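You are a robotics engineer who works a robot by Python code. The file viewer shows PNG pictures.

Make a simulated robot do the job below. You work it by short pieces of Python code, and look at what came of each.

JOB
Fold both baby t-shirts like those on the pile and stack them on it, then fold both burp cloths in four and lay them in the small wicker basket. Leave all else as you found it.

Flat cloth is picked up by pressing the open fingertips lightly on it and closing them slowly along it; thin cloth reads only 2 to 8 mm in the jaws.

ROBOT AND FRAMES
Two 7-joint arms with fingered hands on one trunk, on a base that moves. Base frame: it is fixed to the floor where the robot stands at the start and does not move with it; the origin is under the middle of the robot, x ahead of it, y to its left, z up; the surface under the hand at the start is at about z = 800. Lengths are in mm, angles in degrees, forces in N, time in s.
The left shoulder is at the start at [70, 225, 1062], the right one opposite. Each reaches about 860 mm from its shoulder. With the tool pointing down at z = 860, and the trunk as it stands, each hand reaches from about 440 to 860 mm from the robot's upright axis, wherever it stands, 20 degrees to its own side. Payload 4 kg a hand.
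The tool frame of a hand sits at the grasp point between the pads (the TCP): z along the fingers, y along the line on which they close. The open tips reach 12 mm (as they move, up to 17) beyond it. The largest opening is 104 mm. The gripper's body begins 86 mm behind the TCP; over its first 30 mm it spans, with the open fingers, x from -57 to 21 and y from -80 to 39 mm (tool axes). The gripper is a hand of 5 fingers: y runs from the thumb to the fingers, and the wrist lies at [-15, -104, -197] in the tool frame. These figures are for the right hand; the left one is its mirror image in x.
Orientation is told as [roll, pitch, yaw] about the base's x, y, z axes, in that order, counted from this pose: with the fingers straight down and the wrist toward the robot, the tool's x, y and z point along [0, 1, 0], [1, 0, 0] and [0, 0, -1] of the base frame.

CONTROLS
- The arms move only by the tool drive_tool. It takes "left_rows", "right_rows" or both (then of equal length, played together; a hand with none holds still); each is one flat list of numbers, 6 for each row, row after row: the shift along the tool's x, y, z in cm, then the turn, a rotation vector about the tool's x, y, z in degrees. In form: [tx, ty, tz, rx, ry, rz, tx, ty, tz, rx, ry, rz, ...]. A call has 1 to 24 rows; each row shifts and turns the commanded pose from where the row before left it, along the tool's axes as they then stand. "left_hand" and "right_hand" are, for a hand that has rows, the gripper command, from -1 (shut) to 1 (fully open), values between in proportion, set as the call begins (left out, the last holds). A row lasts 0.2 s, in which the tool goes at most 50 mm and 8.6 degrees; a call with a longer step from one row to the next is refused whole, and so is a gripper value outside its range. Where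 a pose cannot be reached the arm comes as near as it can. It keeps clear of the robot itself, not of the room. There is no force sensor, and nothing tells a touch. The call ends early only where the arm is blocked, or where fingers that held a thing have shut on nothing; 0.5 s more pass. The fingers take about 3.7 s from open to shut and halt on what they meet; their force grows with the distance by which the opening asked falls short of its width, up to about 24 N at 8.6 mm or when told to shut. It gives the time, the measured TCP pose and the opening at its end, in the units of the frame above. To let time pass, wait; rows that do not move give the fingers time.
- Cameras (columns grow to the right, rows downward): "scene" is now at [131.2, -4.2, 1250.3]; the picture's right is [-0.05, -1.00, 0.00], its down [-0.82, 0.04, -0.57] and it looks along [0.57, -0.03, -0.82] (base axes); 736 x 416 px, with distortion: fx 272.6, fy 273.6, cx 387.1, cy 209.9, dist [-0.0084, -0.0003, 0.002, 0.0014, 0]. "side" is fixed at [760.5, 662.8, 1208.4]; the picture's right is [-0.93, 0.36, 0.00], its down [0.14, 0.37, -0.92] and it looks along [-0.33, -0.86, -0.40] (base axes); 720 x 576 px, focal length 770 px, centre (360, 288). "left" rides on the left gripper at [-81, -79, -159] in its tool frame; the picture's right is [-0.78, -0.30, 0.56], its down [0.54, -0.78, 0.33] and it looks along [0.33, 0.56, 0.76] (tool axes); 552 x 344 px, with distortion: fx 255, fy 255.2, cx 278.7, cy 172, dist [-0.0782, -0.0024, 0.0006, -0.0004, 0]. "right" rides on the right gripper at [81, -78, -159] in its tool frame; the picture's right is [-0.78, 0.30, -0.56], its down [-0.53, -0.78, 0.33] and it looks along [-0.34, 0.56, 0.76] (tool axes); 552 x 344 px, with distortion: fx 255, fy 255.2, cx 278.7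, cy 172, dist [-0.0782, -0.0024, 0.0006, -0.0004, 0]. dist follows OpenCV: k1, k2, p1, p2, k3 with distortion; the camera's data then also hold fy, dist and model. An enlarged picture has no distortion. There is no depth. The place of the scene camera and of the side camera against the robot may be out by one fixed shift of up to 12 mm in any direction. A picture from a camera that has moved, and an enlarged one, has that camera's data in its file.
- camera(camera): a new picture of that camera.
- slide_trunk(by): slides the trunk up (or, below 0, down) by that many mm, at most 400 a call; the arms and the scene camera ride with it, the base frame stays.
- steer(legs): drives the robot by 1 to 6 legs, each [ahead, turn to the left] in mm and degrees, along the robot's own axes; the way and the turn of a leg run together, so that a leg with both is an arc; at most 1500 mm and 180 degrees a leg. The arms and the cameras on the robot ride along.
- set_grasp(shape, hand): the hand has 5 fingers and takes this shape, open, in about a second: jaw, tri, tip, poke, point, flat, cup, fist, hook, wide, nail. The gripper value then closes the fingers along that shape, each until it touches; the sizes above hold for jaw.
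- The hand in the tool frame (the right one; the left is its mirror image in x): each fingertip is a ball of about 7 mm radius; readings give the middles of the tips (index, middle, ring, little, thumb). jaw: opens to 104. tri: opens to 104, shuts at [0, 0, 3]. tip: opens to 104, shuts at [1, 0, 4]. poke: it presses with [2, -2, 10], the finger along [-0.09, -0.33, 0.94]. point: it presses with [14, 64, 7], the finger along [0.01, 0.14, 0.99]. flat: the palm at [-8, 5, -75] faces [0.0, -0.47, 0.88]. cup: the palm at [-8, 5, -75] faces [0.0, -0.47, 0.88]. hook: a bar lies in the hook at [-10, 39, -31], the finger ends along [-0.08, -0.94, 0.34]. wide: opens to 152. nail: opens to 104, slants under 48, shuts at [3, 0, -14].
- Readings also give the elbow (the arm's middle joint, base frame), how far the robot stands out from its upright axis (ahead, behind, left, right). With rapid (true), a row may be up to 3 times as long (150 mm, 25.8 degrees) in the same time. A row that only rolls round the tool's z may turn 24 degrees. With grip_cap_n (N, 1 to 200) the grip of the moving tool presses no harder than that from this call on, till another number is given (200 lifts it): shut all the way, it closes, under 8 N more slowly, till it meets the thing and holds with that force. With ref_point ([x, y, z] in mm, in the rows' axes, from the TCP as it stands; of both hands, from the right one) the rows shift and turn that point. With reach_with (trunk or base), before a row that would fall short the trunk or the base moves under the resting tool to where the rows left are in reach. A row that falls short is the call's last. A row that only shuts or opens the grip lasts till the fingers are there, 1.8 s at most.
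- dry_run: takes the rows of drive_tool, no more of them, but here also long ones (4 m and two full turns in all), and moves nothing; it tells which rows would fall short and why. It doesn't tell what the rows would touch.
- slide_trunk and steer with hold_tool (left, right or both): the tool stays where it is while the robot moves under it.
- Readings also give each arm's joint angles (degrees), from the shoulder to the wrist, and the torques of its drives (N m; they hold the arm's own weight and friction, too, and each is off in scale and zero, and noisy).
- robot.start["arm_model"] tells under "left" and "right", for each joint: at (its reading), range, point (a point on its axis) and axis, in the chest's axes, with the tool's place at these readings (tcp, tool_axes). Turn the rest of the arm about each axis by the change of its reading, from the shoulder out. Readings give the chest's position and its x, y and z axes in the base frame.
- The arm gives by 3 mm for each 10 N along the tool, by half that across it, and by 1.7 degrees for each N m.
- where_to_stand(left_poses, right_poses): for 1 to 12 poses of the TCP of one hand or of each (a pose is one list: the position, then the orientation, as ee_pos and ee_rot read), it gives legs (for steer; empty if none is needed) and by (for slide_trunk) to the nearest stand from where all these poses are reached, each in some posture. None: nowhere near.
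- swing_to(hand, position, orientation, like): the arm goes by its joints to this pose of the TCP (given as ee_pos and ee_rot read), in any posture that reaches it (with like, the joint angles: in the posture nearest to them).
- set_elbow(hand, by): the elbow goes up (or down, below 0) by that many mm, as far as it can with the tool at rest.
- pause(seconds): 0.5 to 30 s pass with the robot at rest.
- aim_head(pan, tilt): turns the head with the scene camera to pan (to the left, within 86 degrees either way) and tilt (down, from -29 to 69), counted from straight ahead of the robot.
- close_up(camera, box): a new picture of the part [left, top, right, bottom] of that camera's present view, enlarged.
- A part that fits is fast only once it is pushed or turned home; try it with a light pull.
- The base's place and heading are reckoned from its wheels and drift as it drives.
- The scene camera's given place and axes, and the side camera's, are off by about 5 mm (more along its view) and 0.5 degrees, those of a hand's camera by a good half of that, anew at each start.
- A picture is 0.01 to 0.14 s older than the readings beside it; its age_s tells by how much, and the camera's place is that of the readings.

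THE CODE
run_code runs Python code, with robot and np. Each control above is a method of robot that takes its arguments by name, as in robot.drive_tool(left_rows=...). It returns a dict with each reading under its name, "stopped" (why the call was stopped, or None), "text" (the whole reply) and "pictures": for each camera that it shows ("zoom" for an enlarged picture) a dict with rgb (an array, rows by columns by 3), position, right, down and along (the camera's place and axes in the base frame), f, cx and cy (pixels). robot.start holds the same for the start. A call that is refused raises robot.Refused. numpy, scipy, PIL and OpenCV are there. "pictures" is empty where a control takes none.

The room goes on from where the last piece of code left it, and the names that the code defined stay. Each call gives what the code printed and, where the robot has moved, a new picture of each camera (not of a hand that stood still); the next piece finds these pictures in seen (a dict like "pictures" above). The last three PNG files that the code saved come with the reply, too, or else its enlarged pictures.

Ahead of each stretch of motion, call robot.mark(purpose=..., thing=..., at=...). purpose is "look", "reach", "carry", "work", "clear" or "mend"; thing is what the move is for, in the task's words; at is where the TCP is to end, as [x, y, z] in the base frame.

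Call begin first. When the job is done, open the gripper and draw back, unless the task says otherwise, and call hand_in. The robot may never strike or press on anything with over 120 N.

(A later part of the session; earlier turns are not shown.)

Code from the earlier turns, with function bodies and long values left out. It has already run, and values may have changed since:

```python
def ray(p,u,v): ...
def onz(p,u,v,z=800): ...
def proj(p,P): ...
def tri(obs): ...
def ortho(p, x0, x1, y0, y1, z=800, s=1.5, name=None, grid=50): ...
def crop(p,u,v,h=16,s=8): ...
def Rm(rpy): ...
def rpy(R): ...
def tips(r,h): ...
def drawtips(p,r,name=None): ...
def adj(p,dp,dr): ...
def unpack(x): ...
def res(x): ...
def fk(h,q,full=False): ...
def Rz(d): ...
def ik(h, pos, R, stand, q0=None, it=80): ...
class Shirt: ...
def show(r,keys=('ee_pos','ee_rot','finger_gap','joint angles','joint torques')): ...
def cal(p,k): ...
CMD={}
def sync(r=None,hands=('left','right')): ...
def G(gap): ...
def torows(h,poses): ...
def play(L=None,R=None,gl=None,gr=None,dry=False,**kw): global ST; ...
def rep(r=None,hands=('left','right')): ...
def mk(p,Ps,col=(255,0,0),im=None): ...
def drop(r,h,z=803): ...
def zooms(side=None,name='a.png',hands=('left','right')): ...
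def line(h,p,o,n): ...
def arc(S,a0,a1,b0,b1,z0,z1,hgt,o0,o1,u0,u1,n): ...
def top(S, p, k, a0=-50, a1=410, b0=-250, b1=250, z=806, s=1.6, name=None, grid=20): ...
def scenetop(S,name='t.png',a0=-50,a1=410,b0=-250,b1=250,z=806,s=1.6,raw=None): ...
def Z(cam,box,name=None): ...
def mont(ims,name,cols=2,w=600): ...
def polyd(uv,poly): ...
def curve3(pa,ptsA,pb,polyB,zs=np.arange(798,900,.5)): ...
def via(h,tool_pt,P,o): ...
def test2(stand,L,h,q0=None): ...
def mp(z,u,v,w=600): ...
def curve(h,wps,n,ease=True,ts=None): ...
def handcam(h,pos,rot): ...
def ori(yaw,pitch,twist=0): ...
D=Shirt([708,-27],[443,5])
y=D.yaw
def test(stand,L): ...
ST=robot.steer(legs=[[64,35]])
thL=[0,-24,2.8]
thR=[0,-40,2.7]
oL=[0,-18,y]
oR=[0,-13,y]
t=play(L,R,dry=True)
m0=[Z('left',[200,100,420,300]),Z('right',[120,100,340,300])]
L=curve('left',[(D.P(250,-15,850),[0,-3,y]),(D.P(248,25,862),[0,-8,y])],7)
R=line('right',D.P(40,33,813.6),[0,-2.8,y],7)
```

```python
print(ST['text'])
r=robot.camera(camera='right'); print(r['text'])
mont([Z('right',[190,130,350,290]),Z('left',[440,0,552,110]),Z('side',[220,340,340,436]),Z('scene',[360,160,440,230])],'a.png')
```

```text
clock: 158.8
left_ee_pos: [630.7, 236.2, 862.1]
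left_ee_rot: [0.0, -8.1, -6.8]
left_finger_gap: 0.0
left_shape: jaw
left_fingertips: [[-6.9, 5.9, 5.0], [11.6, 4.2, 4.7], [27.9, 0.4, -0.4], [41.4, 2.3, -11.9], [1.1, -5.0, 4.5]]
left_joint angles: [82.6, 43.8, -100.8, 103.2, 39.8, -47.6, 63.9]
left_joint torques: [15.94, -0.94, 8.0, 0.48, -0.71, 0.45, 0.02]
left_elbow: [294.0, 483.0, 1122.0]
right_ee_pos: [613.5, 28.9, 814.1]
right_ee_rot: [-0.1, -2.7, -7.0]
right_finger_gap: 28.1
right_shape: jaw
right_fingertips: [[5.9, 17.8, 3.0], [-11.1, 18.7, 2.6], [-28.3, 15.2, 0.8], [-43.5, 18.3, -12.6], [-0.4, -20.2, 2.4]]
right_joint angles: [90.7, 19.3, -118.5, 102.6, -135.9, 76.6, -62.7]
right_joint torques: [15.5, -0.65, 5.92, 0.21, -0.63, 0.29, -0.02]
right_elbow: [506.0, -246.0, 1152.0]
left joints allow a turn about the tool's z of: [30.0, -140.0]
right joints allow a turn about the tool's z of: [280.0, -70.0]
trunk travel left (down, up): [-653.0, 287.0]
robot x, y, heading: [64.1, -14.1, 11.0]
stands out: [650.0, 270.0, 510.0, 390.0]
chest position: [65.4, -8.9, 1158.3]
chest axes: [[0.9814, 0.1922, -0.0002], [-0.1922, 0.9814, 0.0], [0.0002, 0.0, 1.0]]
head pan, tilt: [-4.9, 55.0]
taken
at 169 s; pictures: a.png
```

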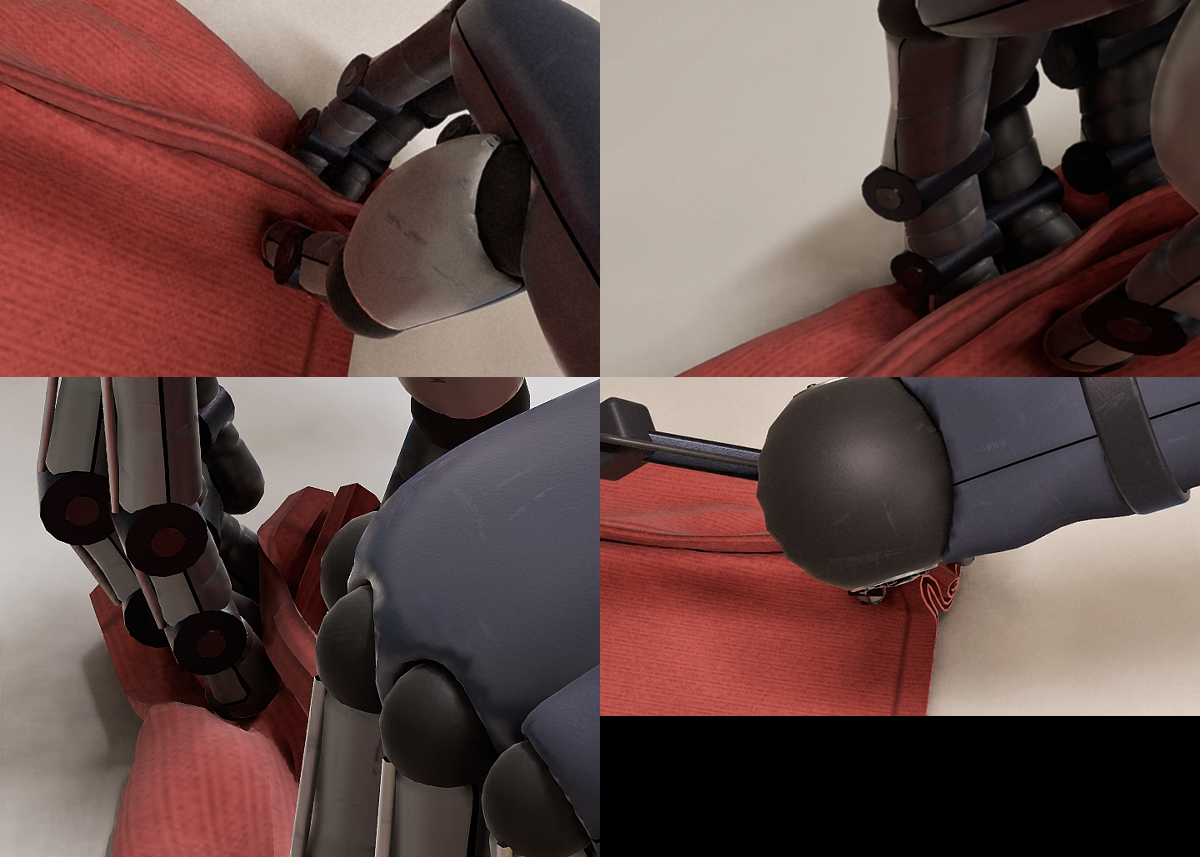

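```python
L=curve('left',[(D.P(250,55,886),[0,-7,y]),(D.P(252,92,898),[0,-5,y])],8)
R=curve('right',[(D.P(40,33,835),[0,-3,y]),(D.P(25,25,885),[0,-5,y])],8,ts=[0,.45,1])
play(L,R); rep()
scenetop(D,b0=-200,b1=160,s=1.8);
mont([Z('left',[150,0,552,300]),Z('right',[0,0,340,300]),Z('side',[150,330,490,576])],'a.png')
```

```text
t 174.1 stopped None chest [65.5, -8.7, 1157.0]
left [697.9, 232.5, 897.3] [-0.4, -4.9, -6.8] err [ 0.4  0.4 -0.7] gap 0.0
   tips [[-6.9, 5.9, 5.0], [11.6, 4.2, 4.7], [27.9, 0.4, -0.4], [41.4, 2.3, -11.9], [1.1, -5.0, 4.5]] low z [885.9 885.9 890.5 902.1 885.4]
   q [88.6, 34.3, -100.6, 86.0, 58.8, -46.1, 49.3] tau [19.21, -1.27, 7.88, 0.35, -0.46, 0.47, -0.02]
right [604.0, 15.4, 884.8] [0.2, -5.0, -6.8] err [ 0.2  0.6 -0.2] gap 53.6
   tips [[5.8, 34.6, 4.7], [-11.8, 35.4, 4.3], [-28.1, 36.3, -1.3], [-42.0, 37.3, -11.4], [0.6, -36.8, 3.2]] low z [876.2 876.6 882.2 892.3 871.4]
   q [98.6, 23.6, -115.4, 112.1, -131.7, 82.1, -63.6] tau [15.51, -0.35, 6.8, -0.9, -0.8, 0.33, -0.05]
at 174 s; pictures: scene, right, left, side, t.png, a.png
```

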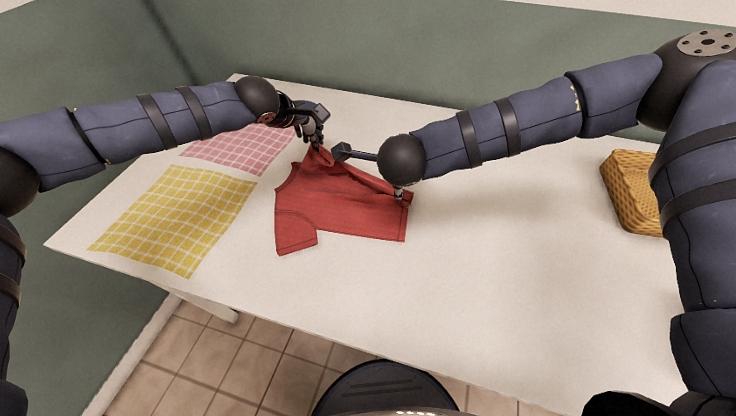

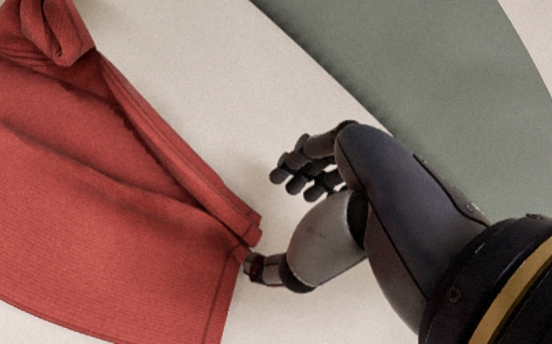

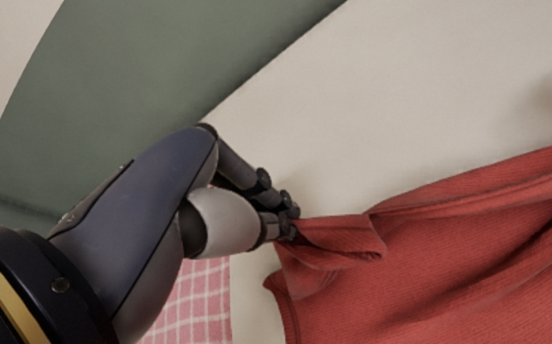

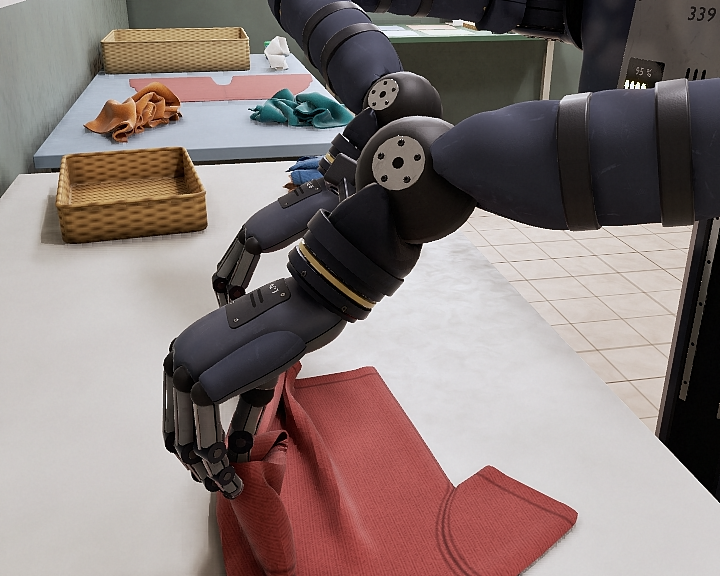

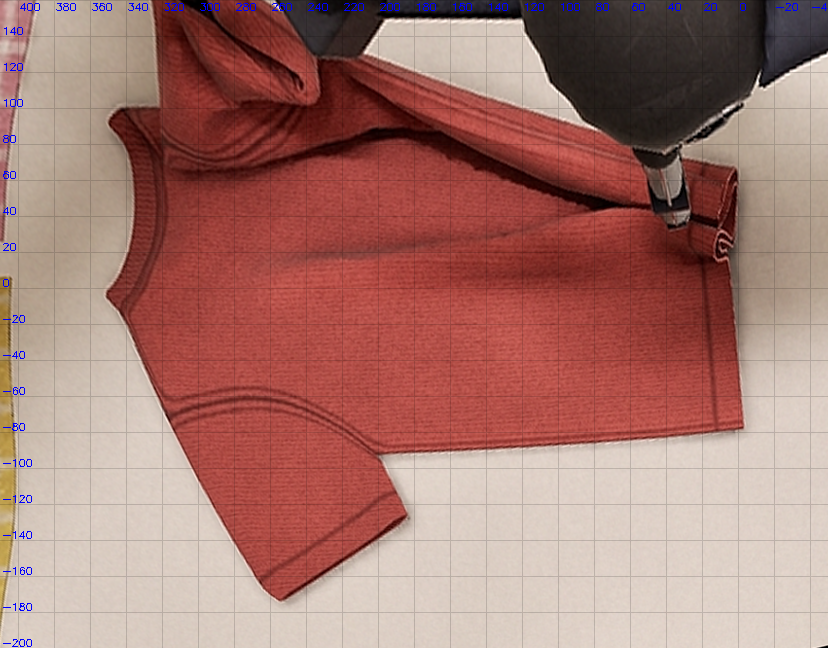

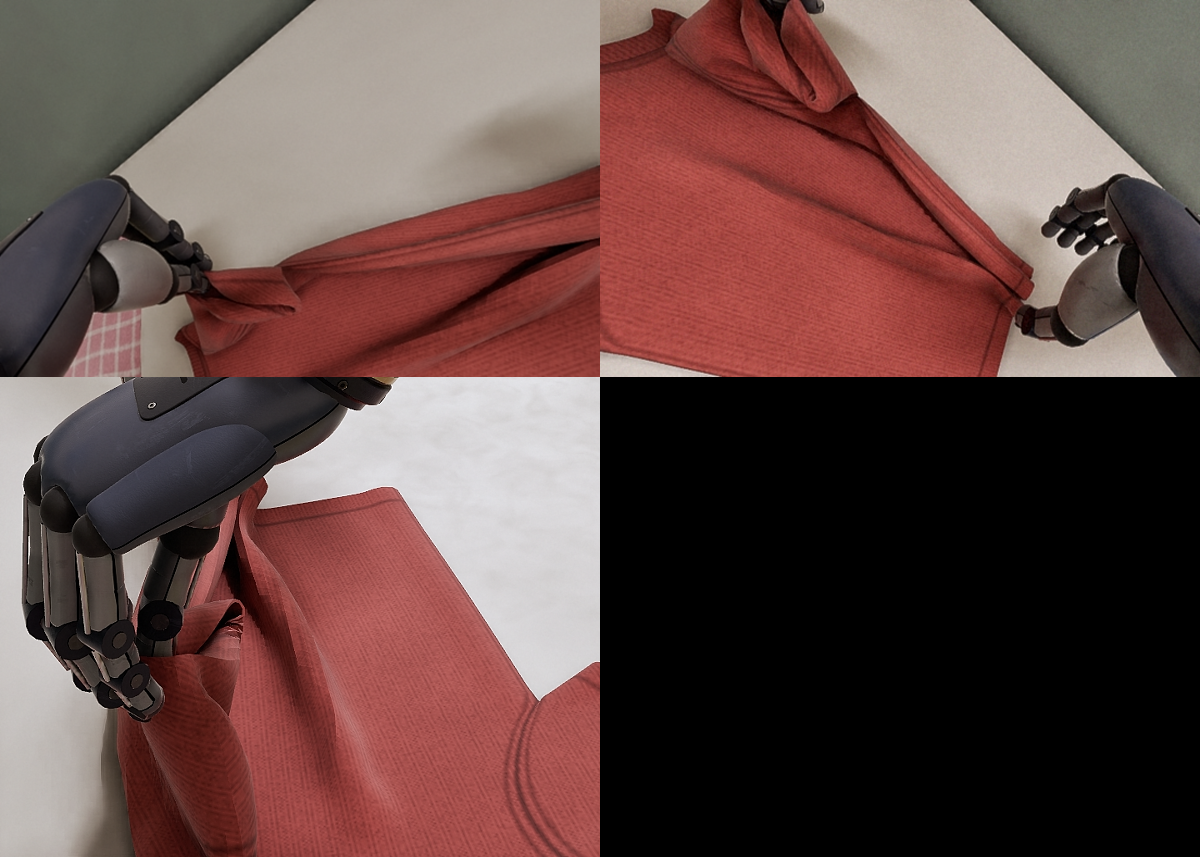

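```python
b=Z('right',[150,150,290,290]); d=Z('scene',[350,165,430,225]); c=Z('left',[432,120,552,300]); a=Z('side',[240,340,360,436])
mont([b,d,c,a],'a.png',w=700)
pr_=robot.camera(camera='right')['pictures']['right']; top(D,pr_,'right',a0=-30,a1=300,b0=-110,b1=160,z=815,s=2.5,name='t.png');
```

```text
at 174 s; pictures: a.png, t.png
```

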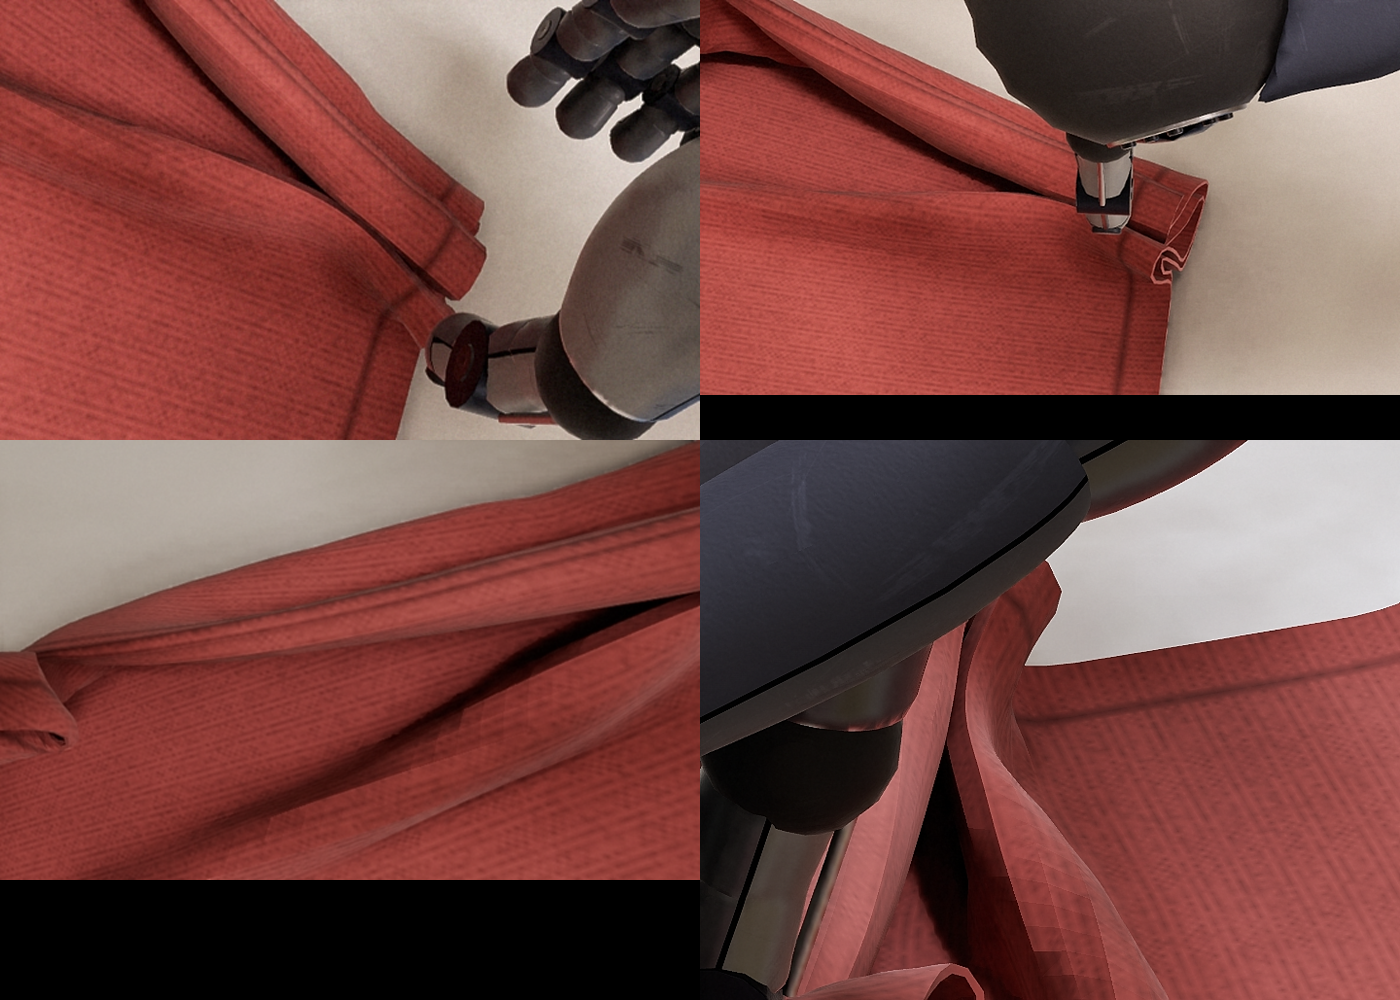

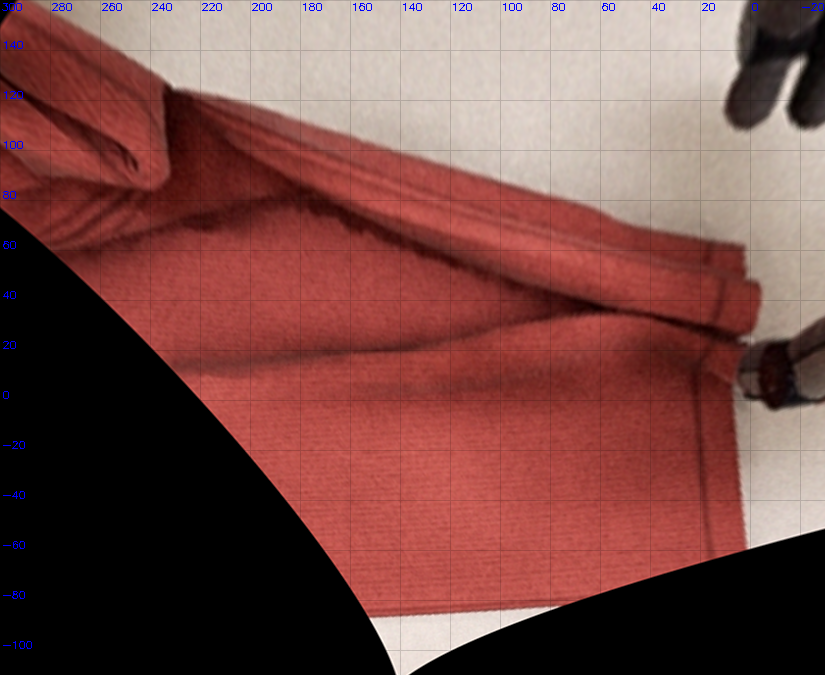

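```python
cb,cc,cd,ca=cal(b,'right'),cal(c,'left'),cal(d,'scene'),cal(a,'side')
M=lambda z,L,w=700:[mp(z,u,v,w) for u,v in L]
seam_b=M(b,[(222,5),(262,45),(330,110),(390,168),(445,213),(482,243)])
seam_c=M(c,[(60,212),(200,190),(350,152),(500,115),(700,68),(900,30)])
for P,e in curve3(cb,seam_b,cc,seam_c): print('seam',D.ab(P).round(0),P[2],round(e,1))
crest_b=M(b,[(20,80),(120,115),(220,150),(310,185),(360,228)])
crest_c=M(c,[(130,435),(300,335),(450,265),(550,215),(700,152),(900,90)])
for P,e in curve3(cb,crest_b,cc,crest_c): print('crest',D.ab(P).round(0),P[2],round(e,1))
print([(D.ab(P).round(0),P[2].round(0),e) for P,e in [tri([(cb,*mp(b,485,246,700)),(cd,*mp(d,497,200,700))]),tri([(cb,*mp(b,483,201,700)),(cd,*mp(d,508,182,700))])]])
```

```text
seam [109.  57.] 842.5 0.0
seam [94. 54.] 840.0 0.1
seam [69. 48.] 839.5 0.2
seam [45. 42.] 838.5 0.2
seam [29. 31.] 852.0 0.2
seam [ 3. 41.] 828.0 28.1
crest [139.  22.] 817.0 0.1
crest [114.  23.] 825.0 0.3
crest [88. 25.] 831.0 0.0
crest [64. 25.] 839.0 0.1
crest [43. 25.] 830.0 0.1
[(array([ 1., 42.]), np.float64(825.0), [0.5, 0.5]), (array([-0., 65.]), np.float64(809.0), [0.9, 0.9])]
at 174 s; pictures: none, as the robot has not moved
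```

```python
th=[0,-20,2.8]; o=[0,-4,y]
robot.mark(purpose='mend',thing='grip far hem edge of red baby t-shirt anew',at=D.P(52,52,829).tolist())
R=curve('right',[via('right',th,D.P(80,36,865),o),via('right',th,D.P(88,37,830),o),via('right',th,D.P(72,35,825),o),via('right',th,D.P(52,32,824),o)],14,ts=[0,.35,.62,.8,1])
t=play(None,R,dry=True);print(t[:40])
play(None,R,None,26); rep(hands=['right'])
m0=[Z('right',[150,130,350,290]),Z('left',[400,100,552,280])]
R=line('right',D.P(52,47,827),[0,-4,y],5)
play(None,R+R[-1:]*2,None,0); rep(hands=['right'])
mont(m0+[Z('right',[150,130,350,290]),Z('left',[400,100,552,280])],'a.png')
```

```text
every row is in reach
right fingertips a
t 177.5 stopped None chest [65.4, -9.0, 1157.0]
right [633.5, 39.1, 829.0] [-0.1, -4.0, -6.8] err [-0.1  0.7  0.8] gap 25.1
   tips [[5.9, 19.8, 4.6], [-11.4, 19.4, 4.2], [-27.3, 21.8, 0.2], [-42.2, 23.0, -11.6], [0.8, -21.0, 2.5]] low z [818.8 819.2 823.4 835.2 818. ]
   q [91.9, 18.0, -117.3, 99.3, -134.5, 76.1, -65.5] tau [17.23, -0.06, 6.75, -0.32, -0.83, 0.36, -0.03]
t 179.4 stopped None chest [65.4, -8.8, 1157.0]
right [628.3, 39.3, 827.4] [-0.2, -3.9, -6.8] err [-0.6  0.3  0.4] gap 0.0
   tips [[6.2, 3.6, 3.5], [-11.2, 4.1, 3.4], [-28.5, -0.4, 0.4], [-43.4, 1.0, -12.4], [-1.9, -3.7, 3.7]] low z [817.1 817.3 820.1 833.  816.5]
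   q [91.7, 18.0, -117.4, 100.1, -134.7, 76.6, -64.8] tau [16.88, -0.25, 6.79, -0.3, -0.78, 0.34, -0.05]
at 180 s; pictures: scene, right, side, a.png
```

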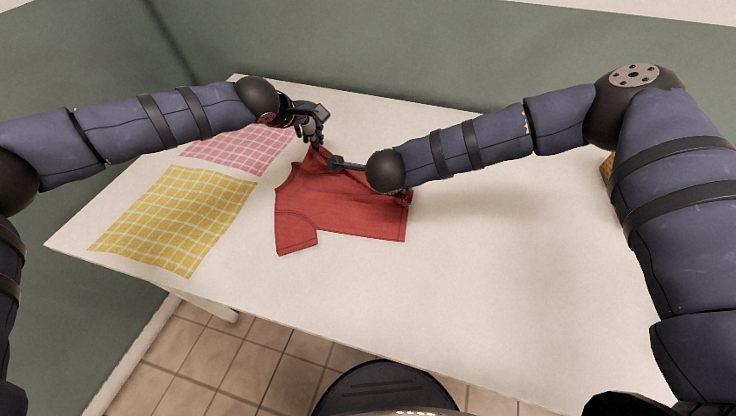

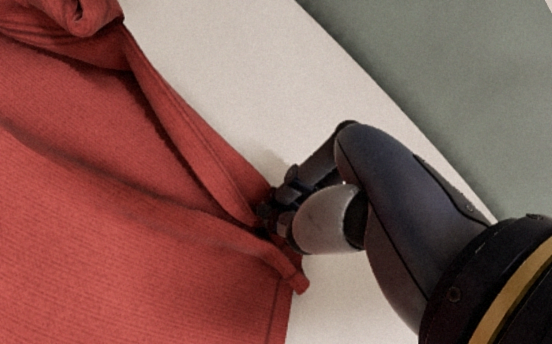

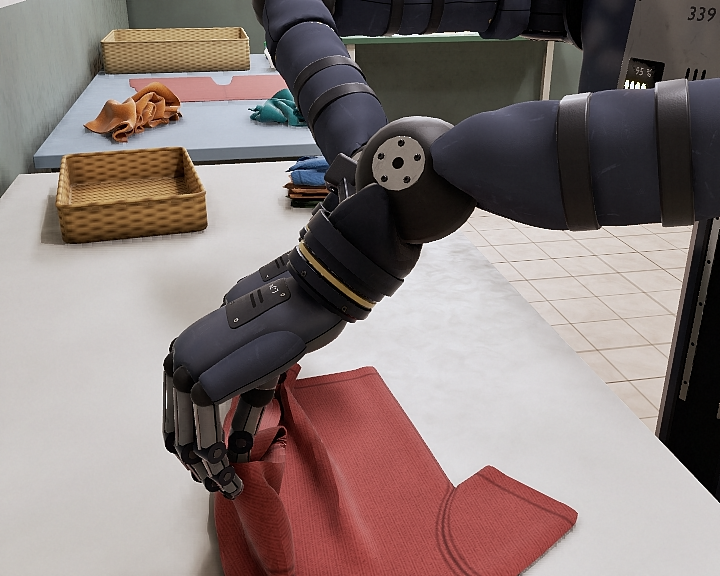

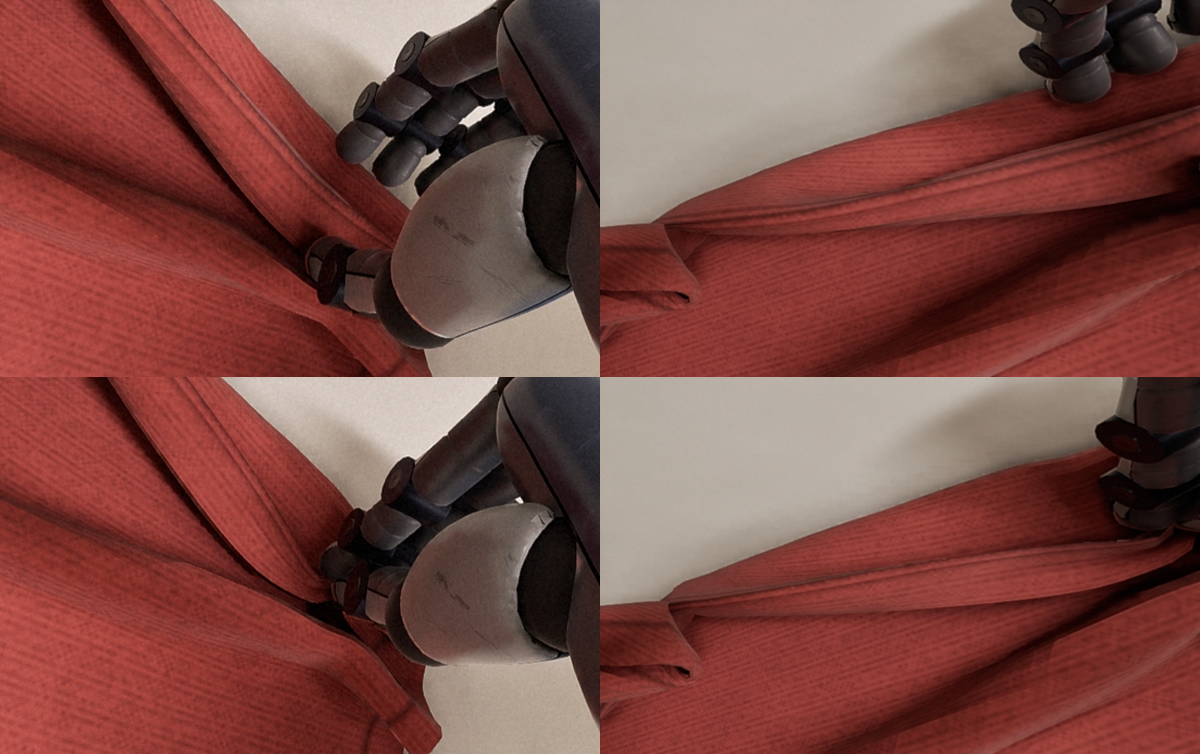

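```python
play(None,curve('right',[(D.P(50,52,853),[0,-3,y])],4)); rep(hands=['right'])
b=Z('right',[150,130,350,320]);c=Z('left',[400,100,552,280])
mont([b,c,Z('side',[220,340,340,436]),Z('scene',[350,160,440,230])],'a.png')
```

```text
t 181.0 stopped None chest [65.5, -8.8, 1156.9]
right [633.5, 36.8, 853.0] [0.2, -3.3, -6.8] err [-0.1  0.4  0. ] gap 0.0
   tips [[6.2, 3.6, 3.5], [-11.3, 0.8, 3.1], [-28.5, -0.4, 0.4], [-43.4, 1.0, -12.4], [-2.5, -1.4, 2.1]] low z [842.7 842.9 845.5 858.3 843.8]
   q [94.5, 19.6, -115.7, 101.3, -131.6, 76.7, -67.4] tau [17.56, 0.16, 7.23, -0.19, -0.76, 0.31, -0.07]
at 182 s; pictures: scene, right, side, a.png
```

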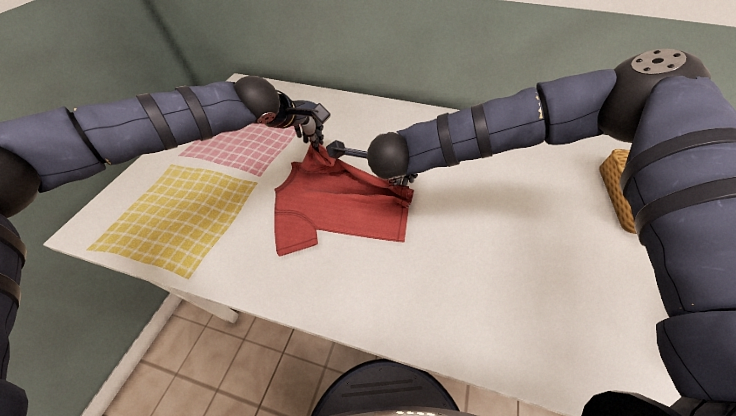

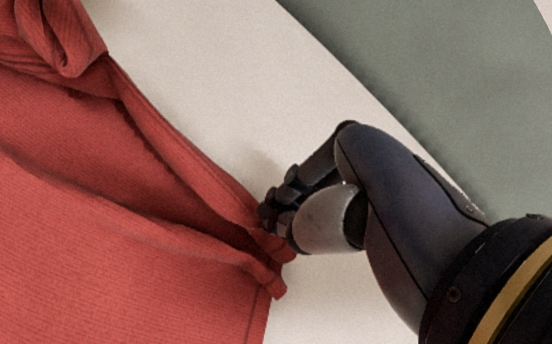

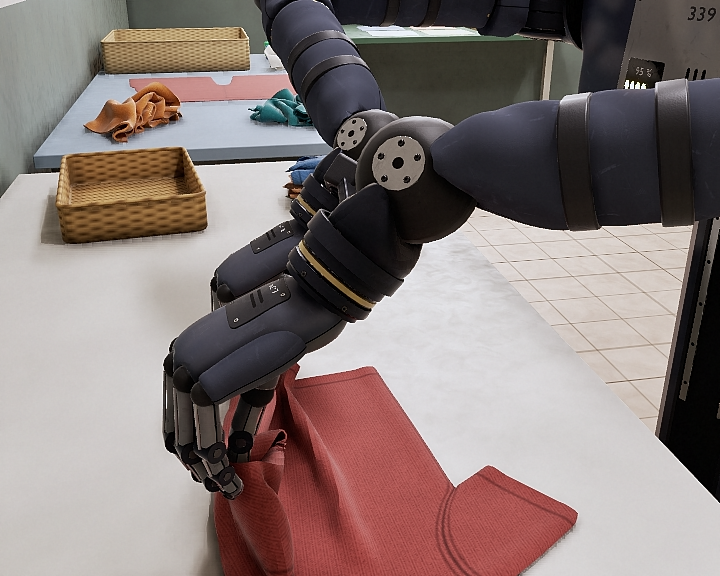

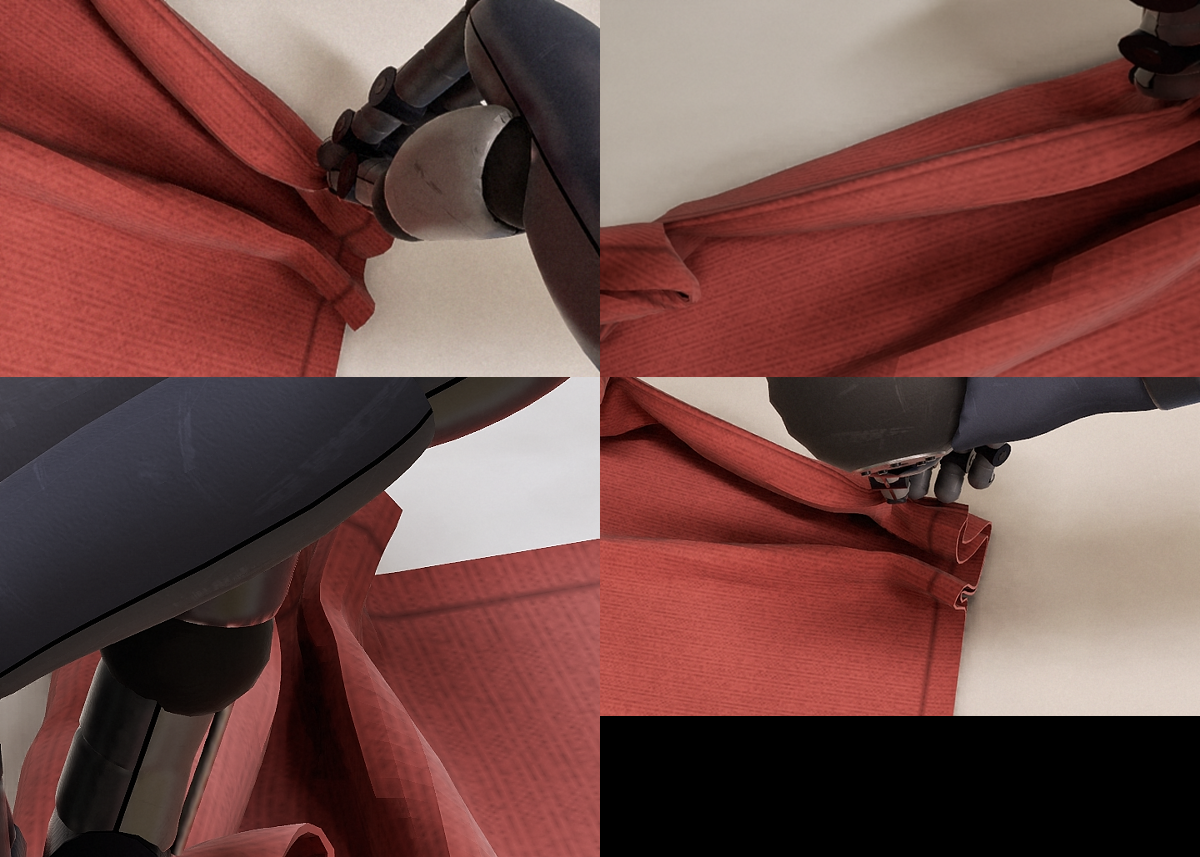

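```python
robot.mark(purpose='mend',thing='shake pleat out of red baby t-shirt',at=D.P(252,50,1020).tolist())
L=curve('left',[(D.P(252,85,950),[0,-3,y]),(D.P(252,55,1020),[0,0,y])],12)
R=curve('right',[(D.P(48,68,905),[0,-2,y]),(D.P(47,60,980),[0,0,y])],12)
t=play(L,R,dry=True);print(t[:40])
play(L,R); rep()
mont([Z('right',[0,60,400,344]),Z('left',[200,60,552,344]),Z('side',[150,200,620,576]),Z('scene',[250,90,450,270])],'a.png')
```

```text
every row is in reach
left fingertips at
t 185.1 stopped None chest [65.4, -8.6, 1157.6]
left [660.7, 237.5, 1019.5] [-0.2, 0.2, -6.8] err [-0.1  0.9 -0.5] gap 0.0
   tips [[-6.9, 5.9, 5.0], [11.6, 4.2, 4.7], [27.9, 0.4, -0.4], [41.4, 2.3, -11.9], [1.1, -5.0, 4.5]] low z [1007.5 1007.7 1012.8 1024.2 1008. ]
   q [101.4, 37.9, -95.9, 91.9, 75.7, -61.6, 41.6] tau [18.09, -2.18, 7.87, -1.37, -0.36, 0.48, -0.04]
right [640.5, 33.0, 980.1] [-0.1, 0.0, -7.0] err [-0.7  0.6  0.1] gap 0.0
   tips [[6.2, 3.6, 3.5], [-11.3, 0.8, 3.1], [-28.5, -0.4, 0.4], [-43.4, 1.0, -12.4], [-2.5, -1.4, 2.1]] low z [969.6 970.  972.7 985.6 971. ]
   q [107.0, 23.3, -107.3, 101.7, -114.0, 81.3, -80.1] tau [16.29, 0.04, 7.21, -1.85, -0.91, 0.09, -0.03]
at 185 s; pictures: scene, right, left, side, a.png
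```

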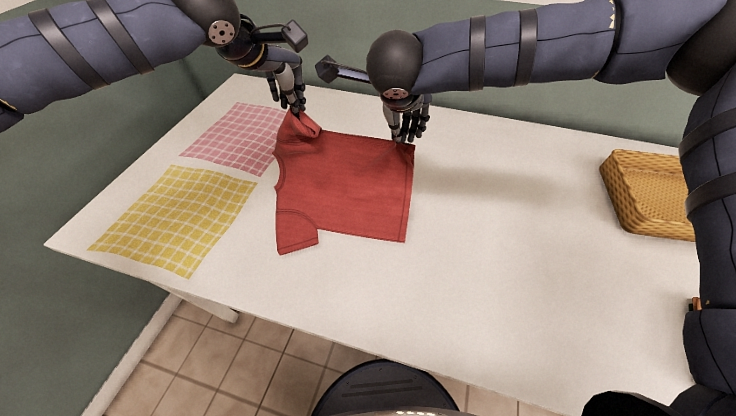

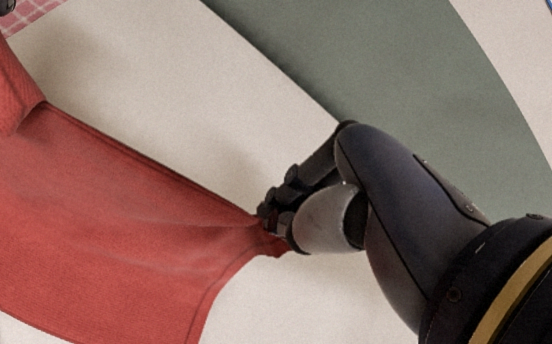

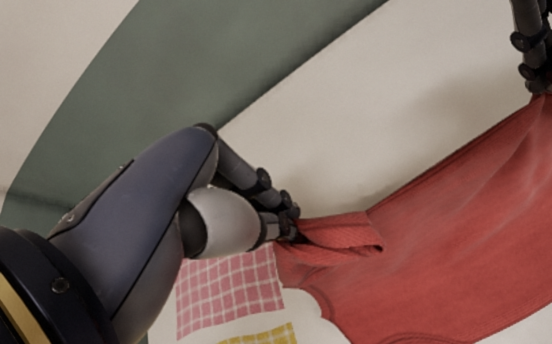

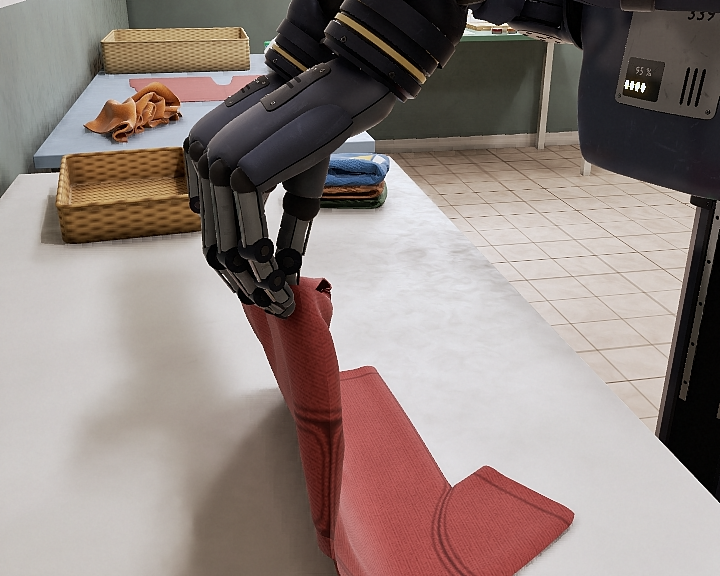

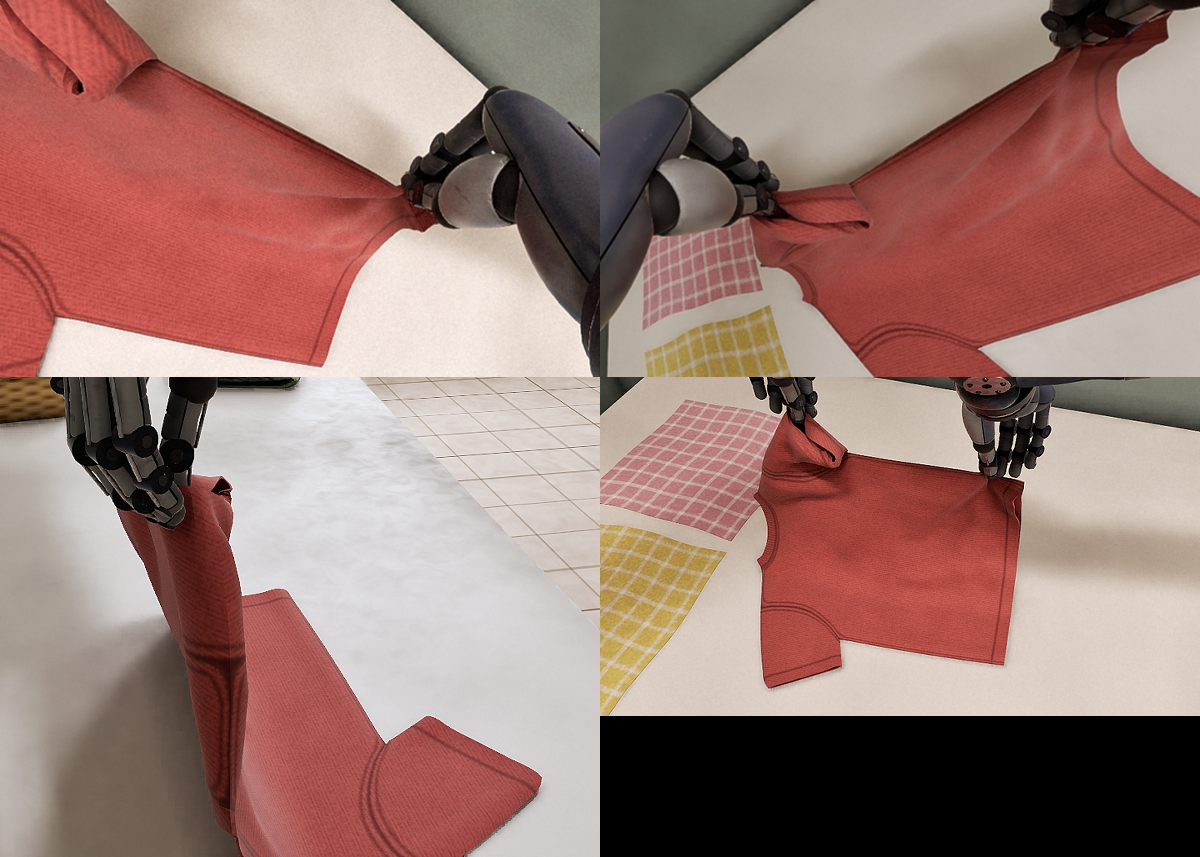

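```python
zz=Z('scene',[265,200,415,265]); cz_=cal(zz,'scene')
cr=cal(seen['right'],'right')
sc=cal(seen['scene'],'scene')
hn=onz(sc,405,242,805); ap=onz(sc,318,230,805); print(D.ab(hn),D.ab(ap),D.ab(onz(sc,279,254,805)))
av=(ap-hn)[:2]/np.linalg.norm((ap-hn)[:2]); bv=np.array([av[1],-av[0]])
E=Shirt(hn[:2]+266*bv,hn[:2]); ye=E.yaw; print(ye,E.ab(CMD['left'][0]),E.ab(CMD['right'][0]))
aL=E.ab(CMD['left'][0])[0]; aR=E.ab(CMD['right'][0])[0]
robot.mark(purpose='work',thing='fold far side of red baby t-shirt in',at=E.P(aL,-22,828).tolist())
L=curve('left',[(E.P(aL,60,975),[0,2,ye]),(E.P(aL,100,915),[0,2,ye]),(E.P(aL,70,902),[0,-6,ye]),(E.P(aL,20,878),[0,-14,ye]),(E.P(aL,-8,848),[0,-20,ye])],20,ts=[0,.25,.5,.66,.84,1])
R=curve('right',[(E.P(aR-2,58,930),[0,2,ye]),(E.P(aR-4,98,866),[0,2,ye]),(E.P(aR-4,78,860),[0,-6,ye]),(E.P(aR-4,50,848),[0,-14,ye]),(E.P(aR-4,33,833),[0,-20,ye])],20,ts=[0,.25,.5,.66,.84,1])
t=play(L,R,dry=True);print(t[:40])
play(L,R); rep()
scenetop(E,b0=-240,b1=140,s=1.8);
mont([Z('left',[150,0,552,300]),Z('right',[0,0,340,300]),Z('side',[150,330,490,576])],'a.png')
```

```text
[ -4.93226644 -76.43346015] [196.6829996  -91.92706235] [ 257.31357521 -168.50296982]
-2.4910049020888083 [246.10632827  17.73360333] [41.32586866  7.0115064 ]
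every row is in reach
left fingertips at
t 189.6 stopped None chest [65.4, -8.7, 1157.4]
left [635.6, 238.4, 848.1] [-0.1, -20.1, -2.3] err [0.5 0.7 0.1] gap 0.0
   tips [[-6.9, 5.9, 5.0], [11.6, 4.2, 4.7], [27.9, 0.4, -0.4], [41.4, 2.3, -11.9], [1.1, -5.0, 4.5]] low z [838.4 838.1 841.6 853.  835.2]
   q [74.3, 45.4, -99.2, 106.9, 13.0, -49.2, 82.8] tau [15.3, -0.16, 7.36, 1.43, -0.82, 0.14, 0.06]
right [666.3, 27.9, 832.8] [0.1, -20.1, -2.5] err [-0.7  0.6 -0.2] gap 0.0
   tips [[6.2, 3.6, 3.5], [-10.8, 0.4, 4.2], [-28.5, -0.4, 0.4], [-43.4, 1.0, -12.4], [-2.5, -1.4, 2.1]] low z [823.8 822.  825.2 837.7 823.3]
   q [89.4, 19.2, -121.5, 101.5, -155.3, 79.7, -59.6] tau [16.86, -0.19, 6.44, -0.06, -1.05, 0.57, -0.01]
at 190 s; pictures: scene, right, left, side, t.png, a.png
```

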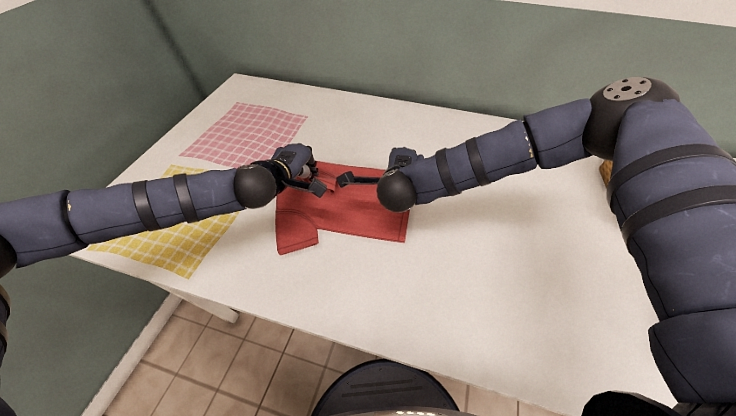

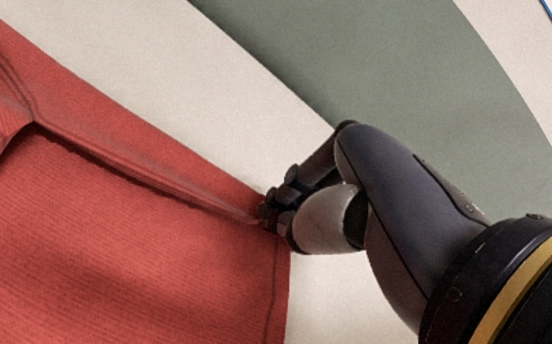

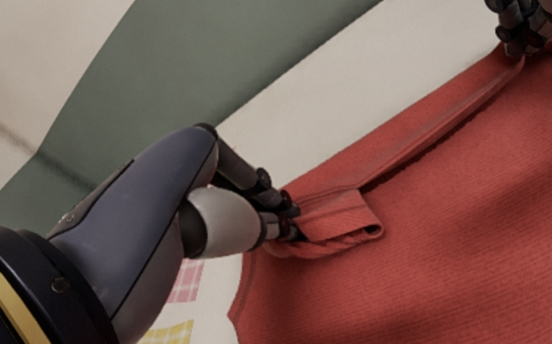

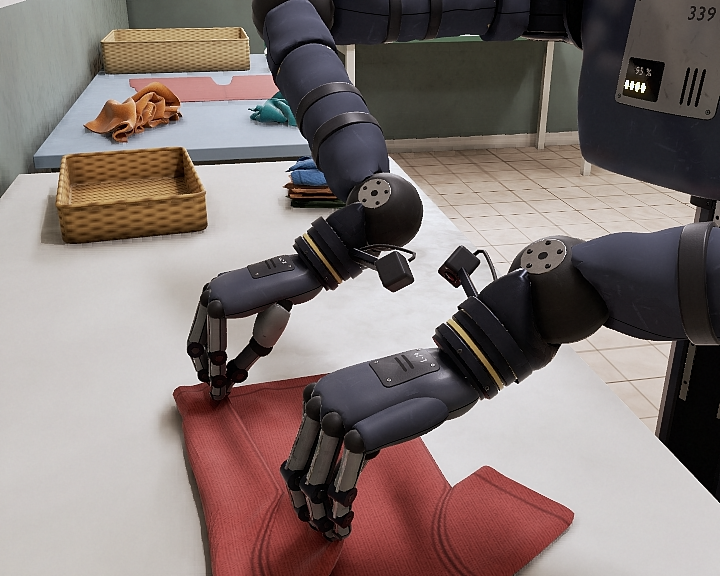

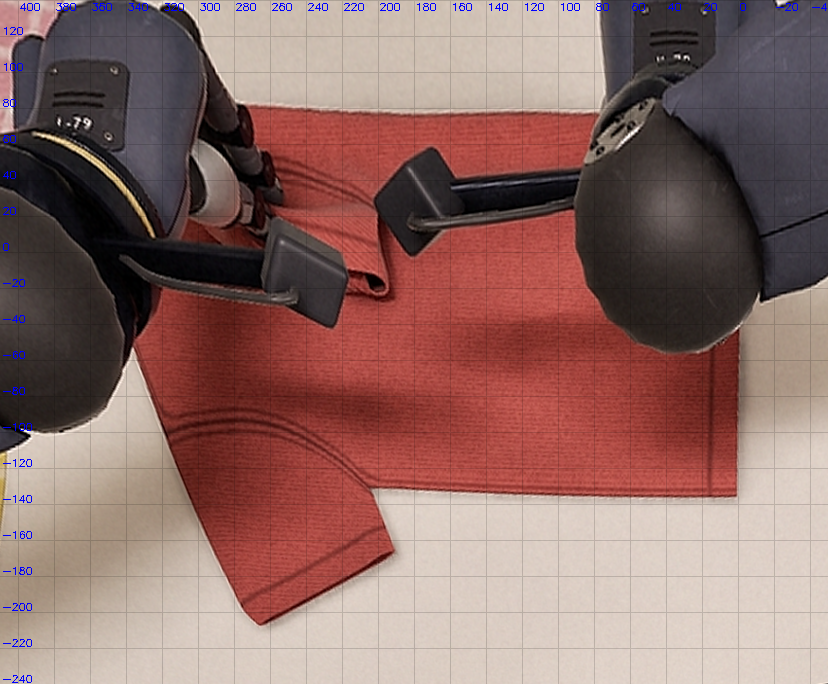

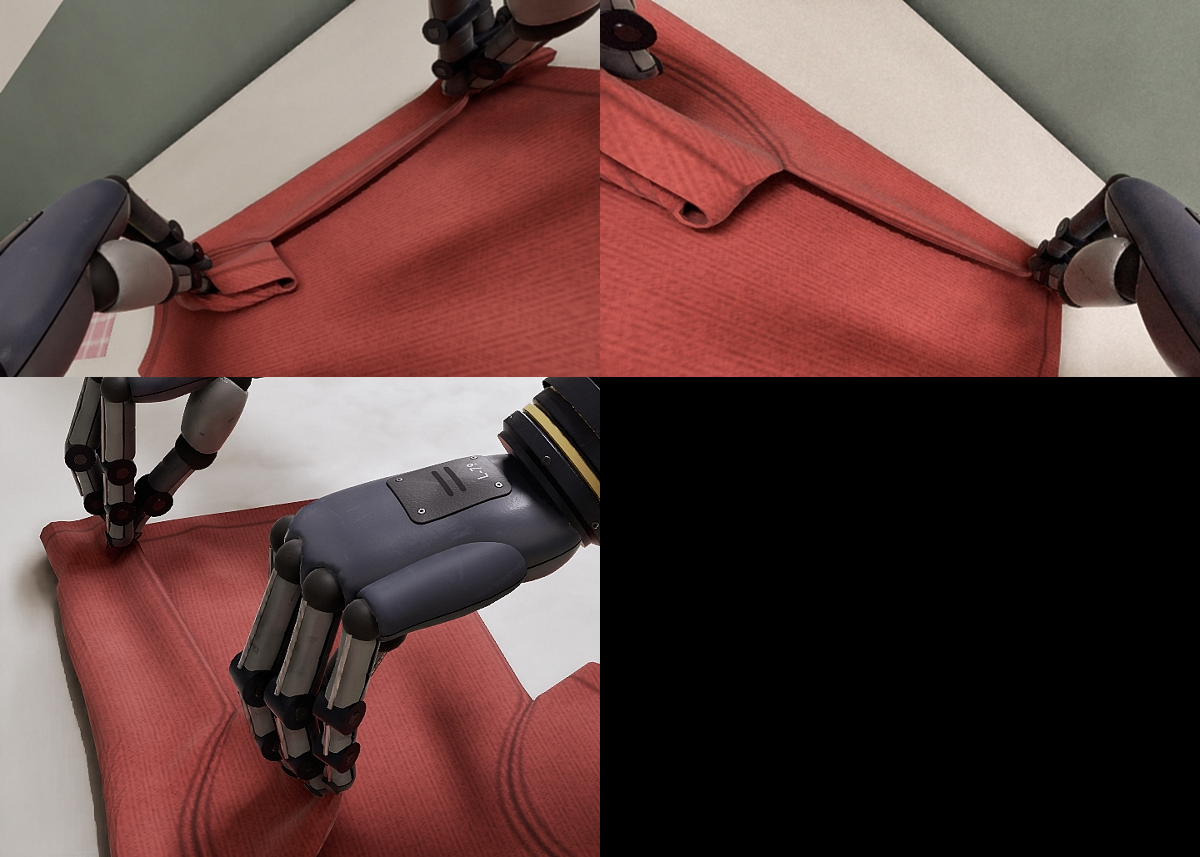

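```python
play(curve('left',[(E.P(aL,-16,830),[0,-20,ye])],3),curve('right',[(E.P(aR-4,21,822),[0,-20,ye])],3))
robot.mark(purpose='clear',thing='red baby t-shirt',at=E.P(aL,-20,838).tolist())
L=line('left',E.P(aL,-20,836),[0,-10,ye],6); R=line('right',E.P(aR-4,16,828),[0,-10,ye],6)
play(L,R,30,30)
robot.mark(purpose='reach',thing='red baby t-shirt, near sleeve',at=E.P(260,-188,835).tolist())
L=curve('left',[(E.P(aL,-35,868),[0,-6,ye]),(E.P(255,-130,872),[0,-3,ye]),(E.P(260,-188,835),[0,-2,ye])],12,ts=[0,.25,.65,1])
R=curve('right',[(E.P(aR-4,0,858),[0,-8,ye]),(E.P(35,-70,866),[0,-8,ye]),(E.P(35,-118,862),[0,-8,ye])],12,ts=[0,.25,.65,1])
t=play(L,R,dry=True);print(t[:40])
play(L,R,33,56); rep()
scenetop(E,b0=-240,b1=140,s=1.8);
zl=Z('left',[230,130,430,300])
mont([mk(cal(zl,'left'),drop(ST,'left')),Z('right',[0,0,340,300]),Z('side',[150,330,490,576])],'a.png')
```

```text
every row is in reach
left fingertips at
t 195.3 stopped None chest [65.2, -8.7, 1157.3]
left [455.2, 259.9, 835.0] [-0.2, -2.0, -2.2] err [-0.7  0.5  0. ] gap 31.9
   tips [[-6.2, 22.1, 4.2], [11.7, 22.9, 4.3], [28.0, 24.3, -0.3], [41.7, 26.5, -12.5], [0.2, -23.8, 3.8]] low z [824.6 824.5 829.1 841.3 823.4]
   q [80.2, 62.8, -108.6, 133.5, 27.5, -59.4, 77.9] tau [10.69, 0.4, 6.01, 2.37, -0.68, 0.26, -0.06]
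right [515.8, 31.7, 862.4] [-0.1, -8.2, -2.4] err [-0.2  0.1  0.4] gap 54.3
   tips [[5.5, 35.6, 4.6], [-10.7, 35.2, 5.0], [-28.0, 35.4, 0.0], [-43.1, 36.8, -12.0], [-0.4, -36.2, 4.0]] low z [855.9 855.5 860.5 872.6 846.3]
   q [92.4, 17.7, -115.7, 124.1, -139.9, 95.0, -52.4] tau [14.23, -0.61, 6.43, 0.26, -0.73, 0.45, -0.09]
at 195 s; pictures: scene, right, left, side, t.png, a.png
```

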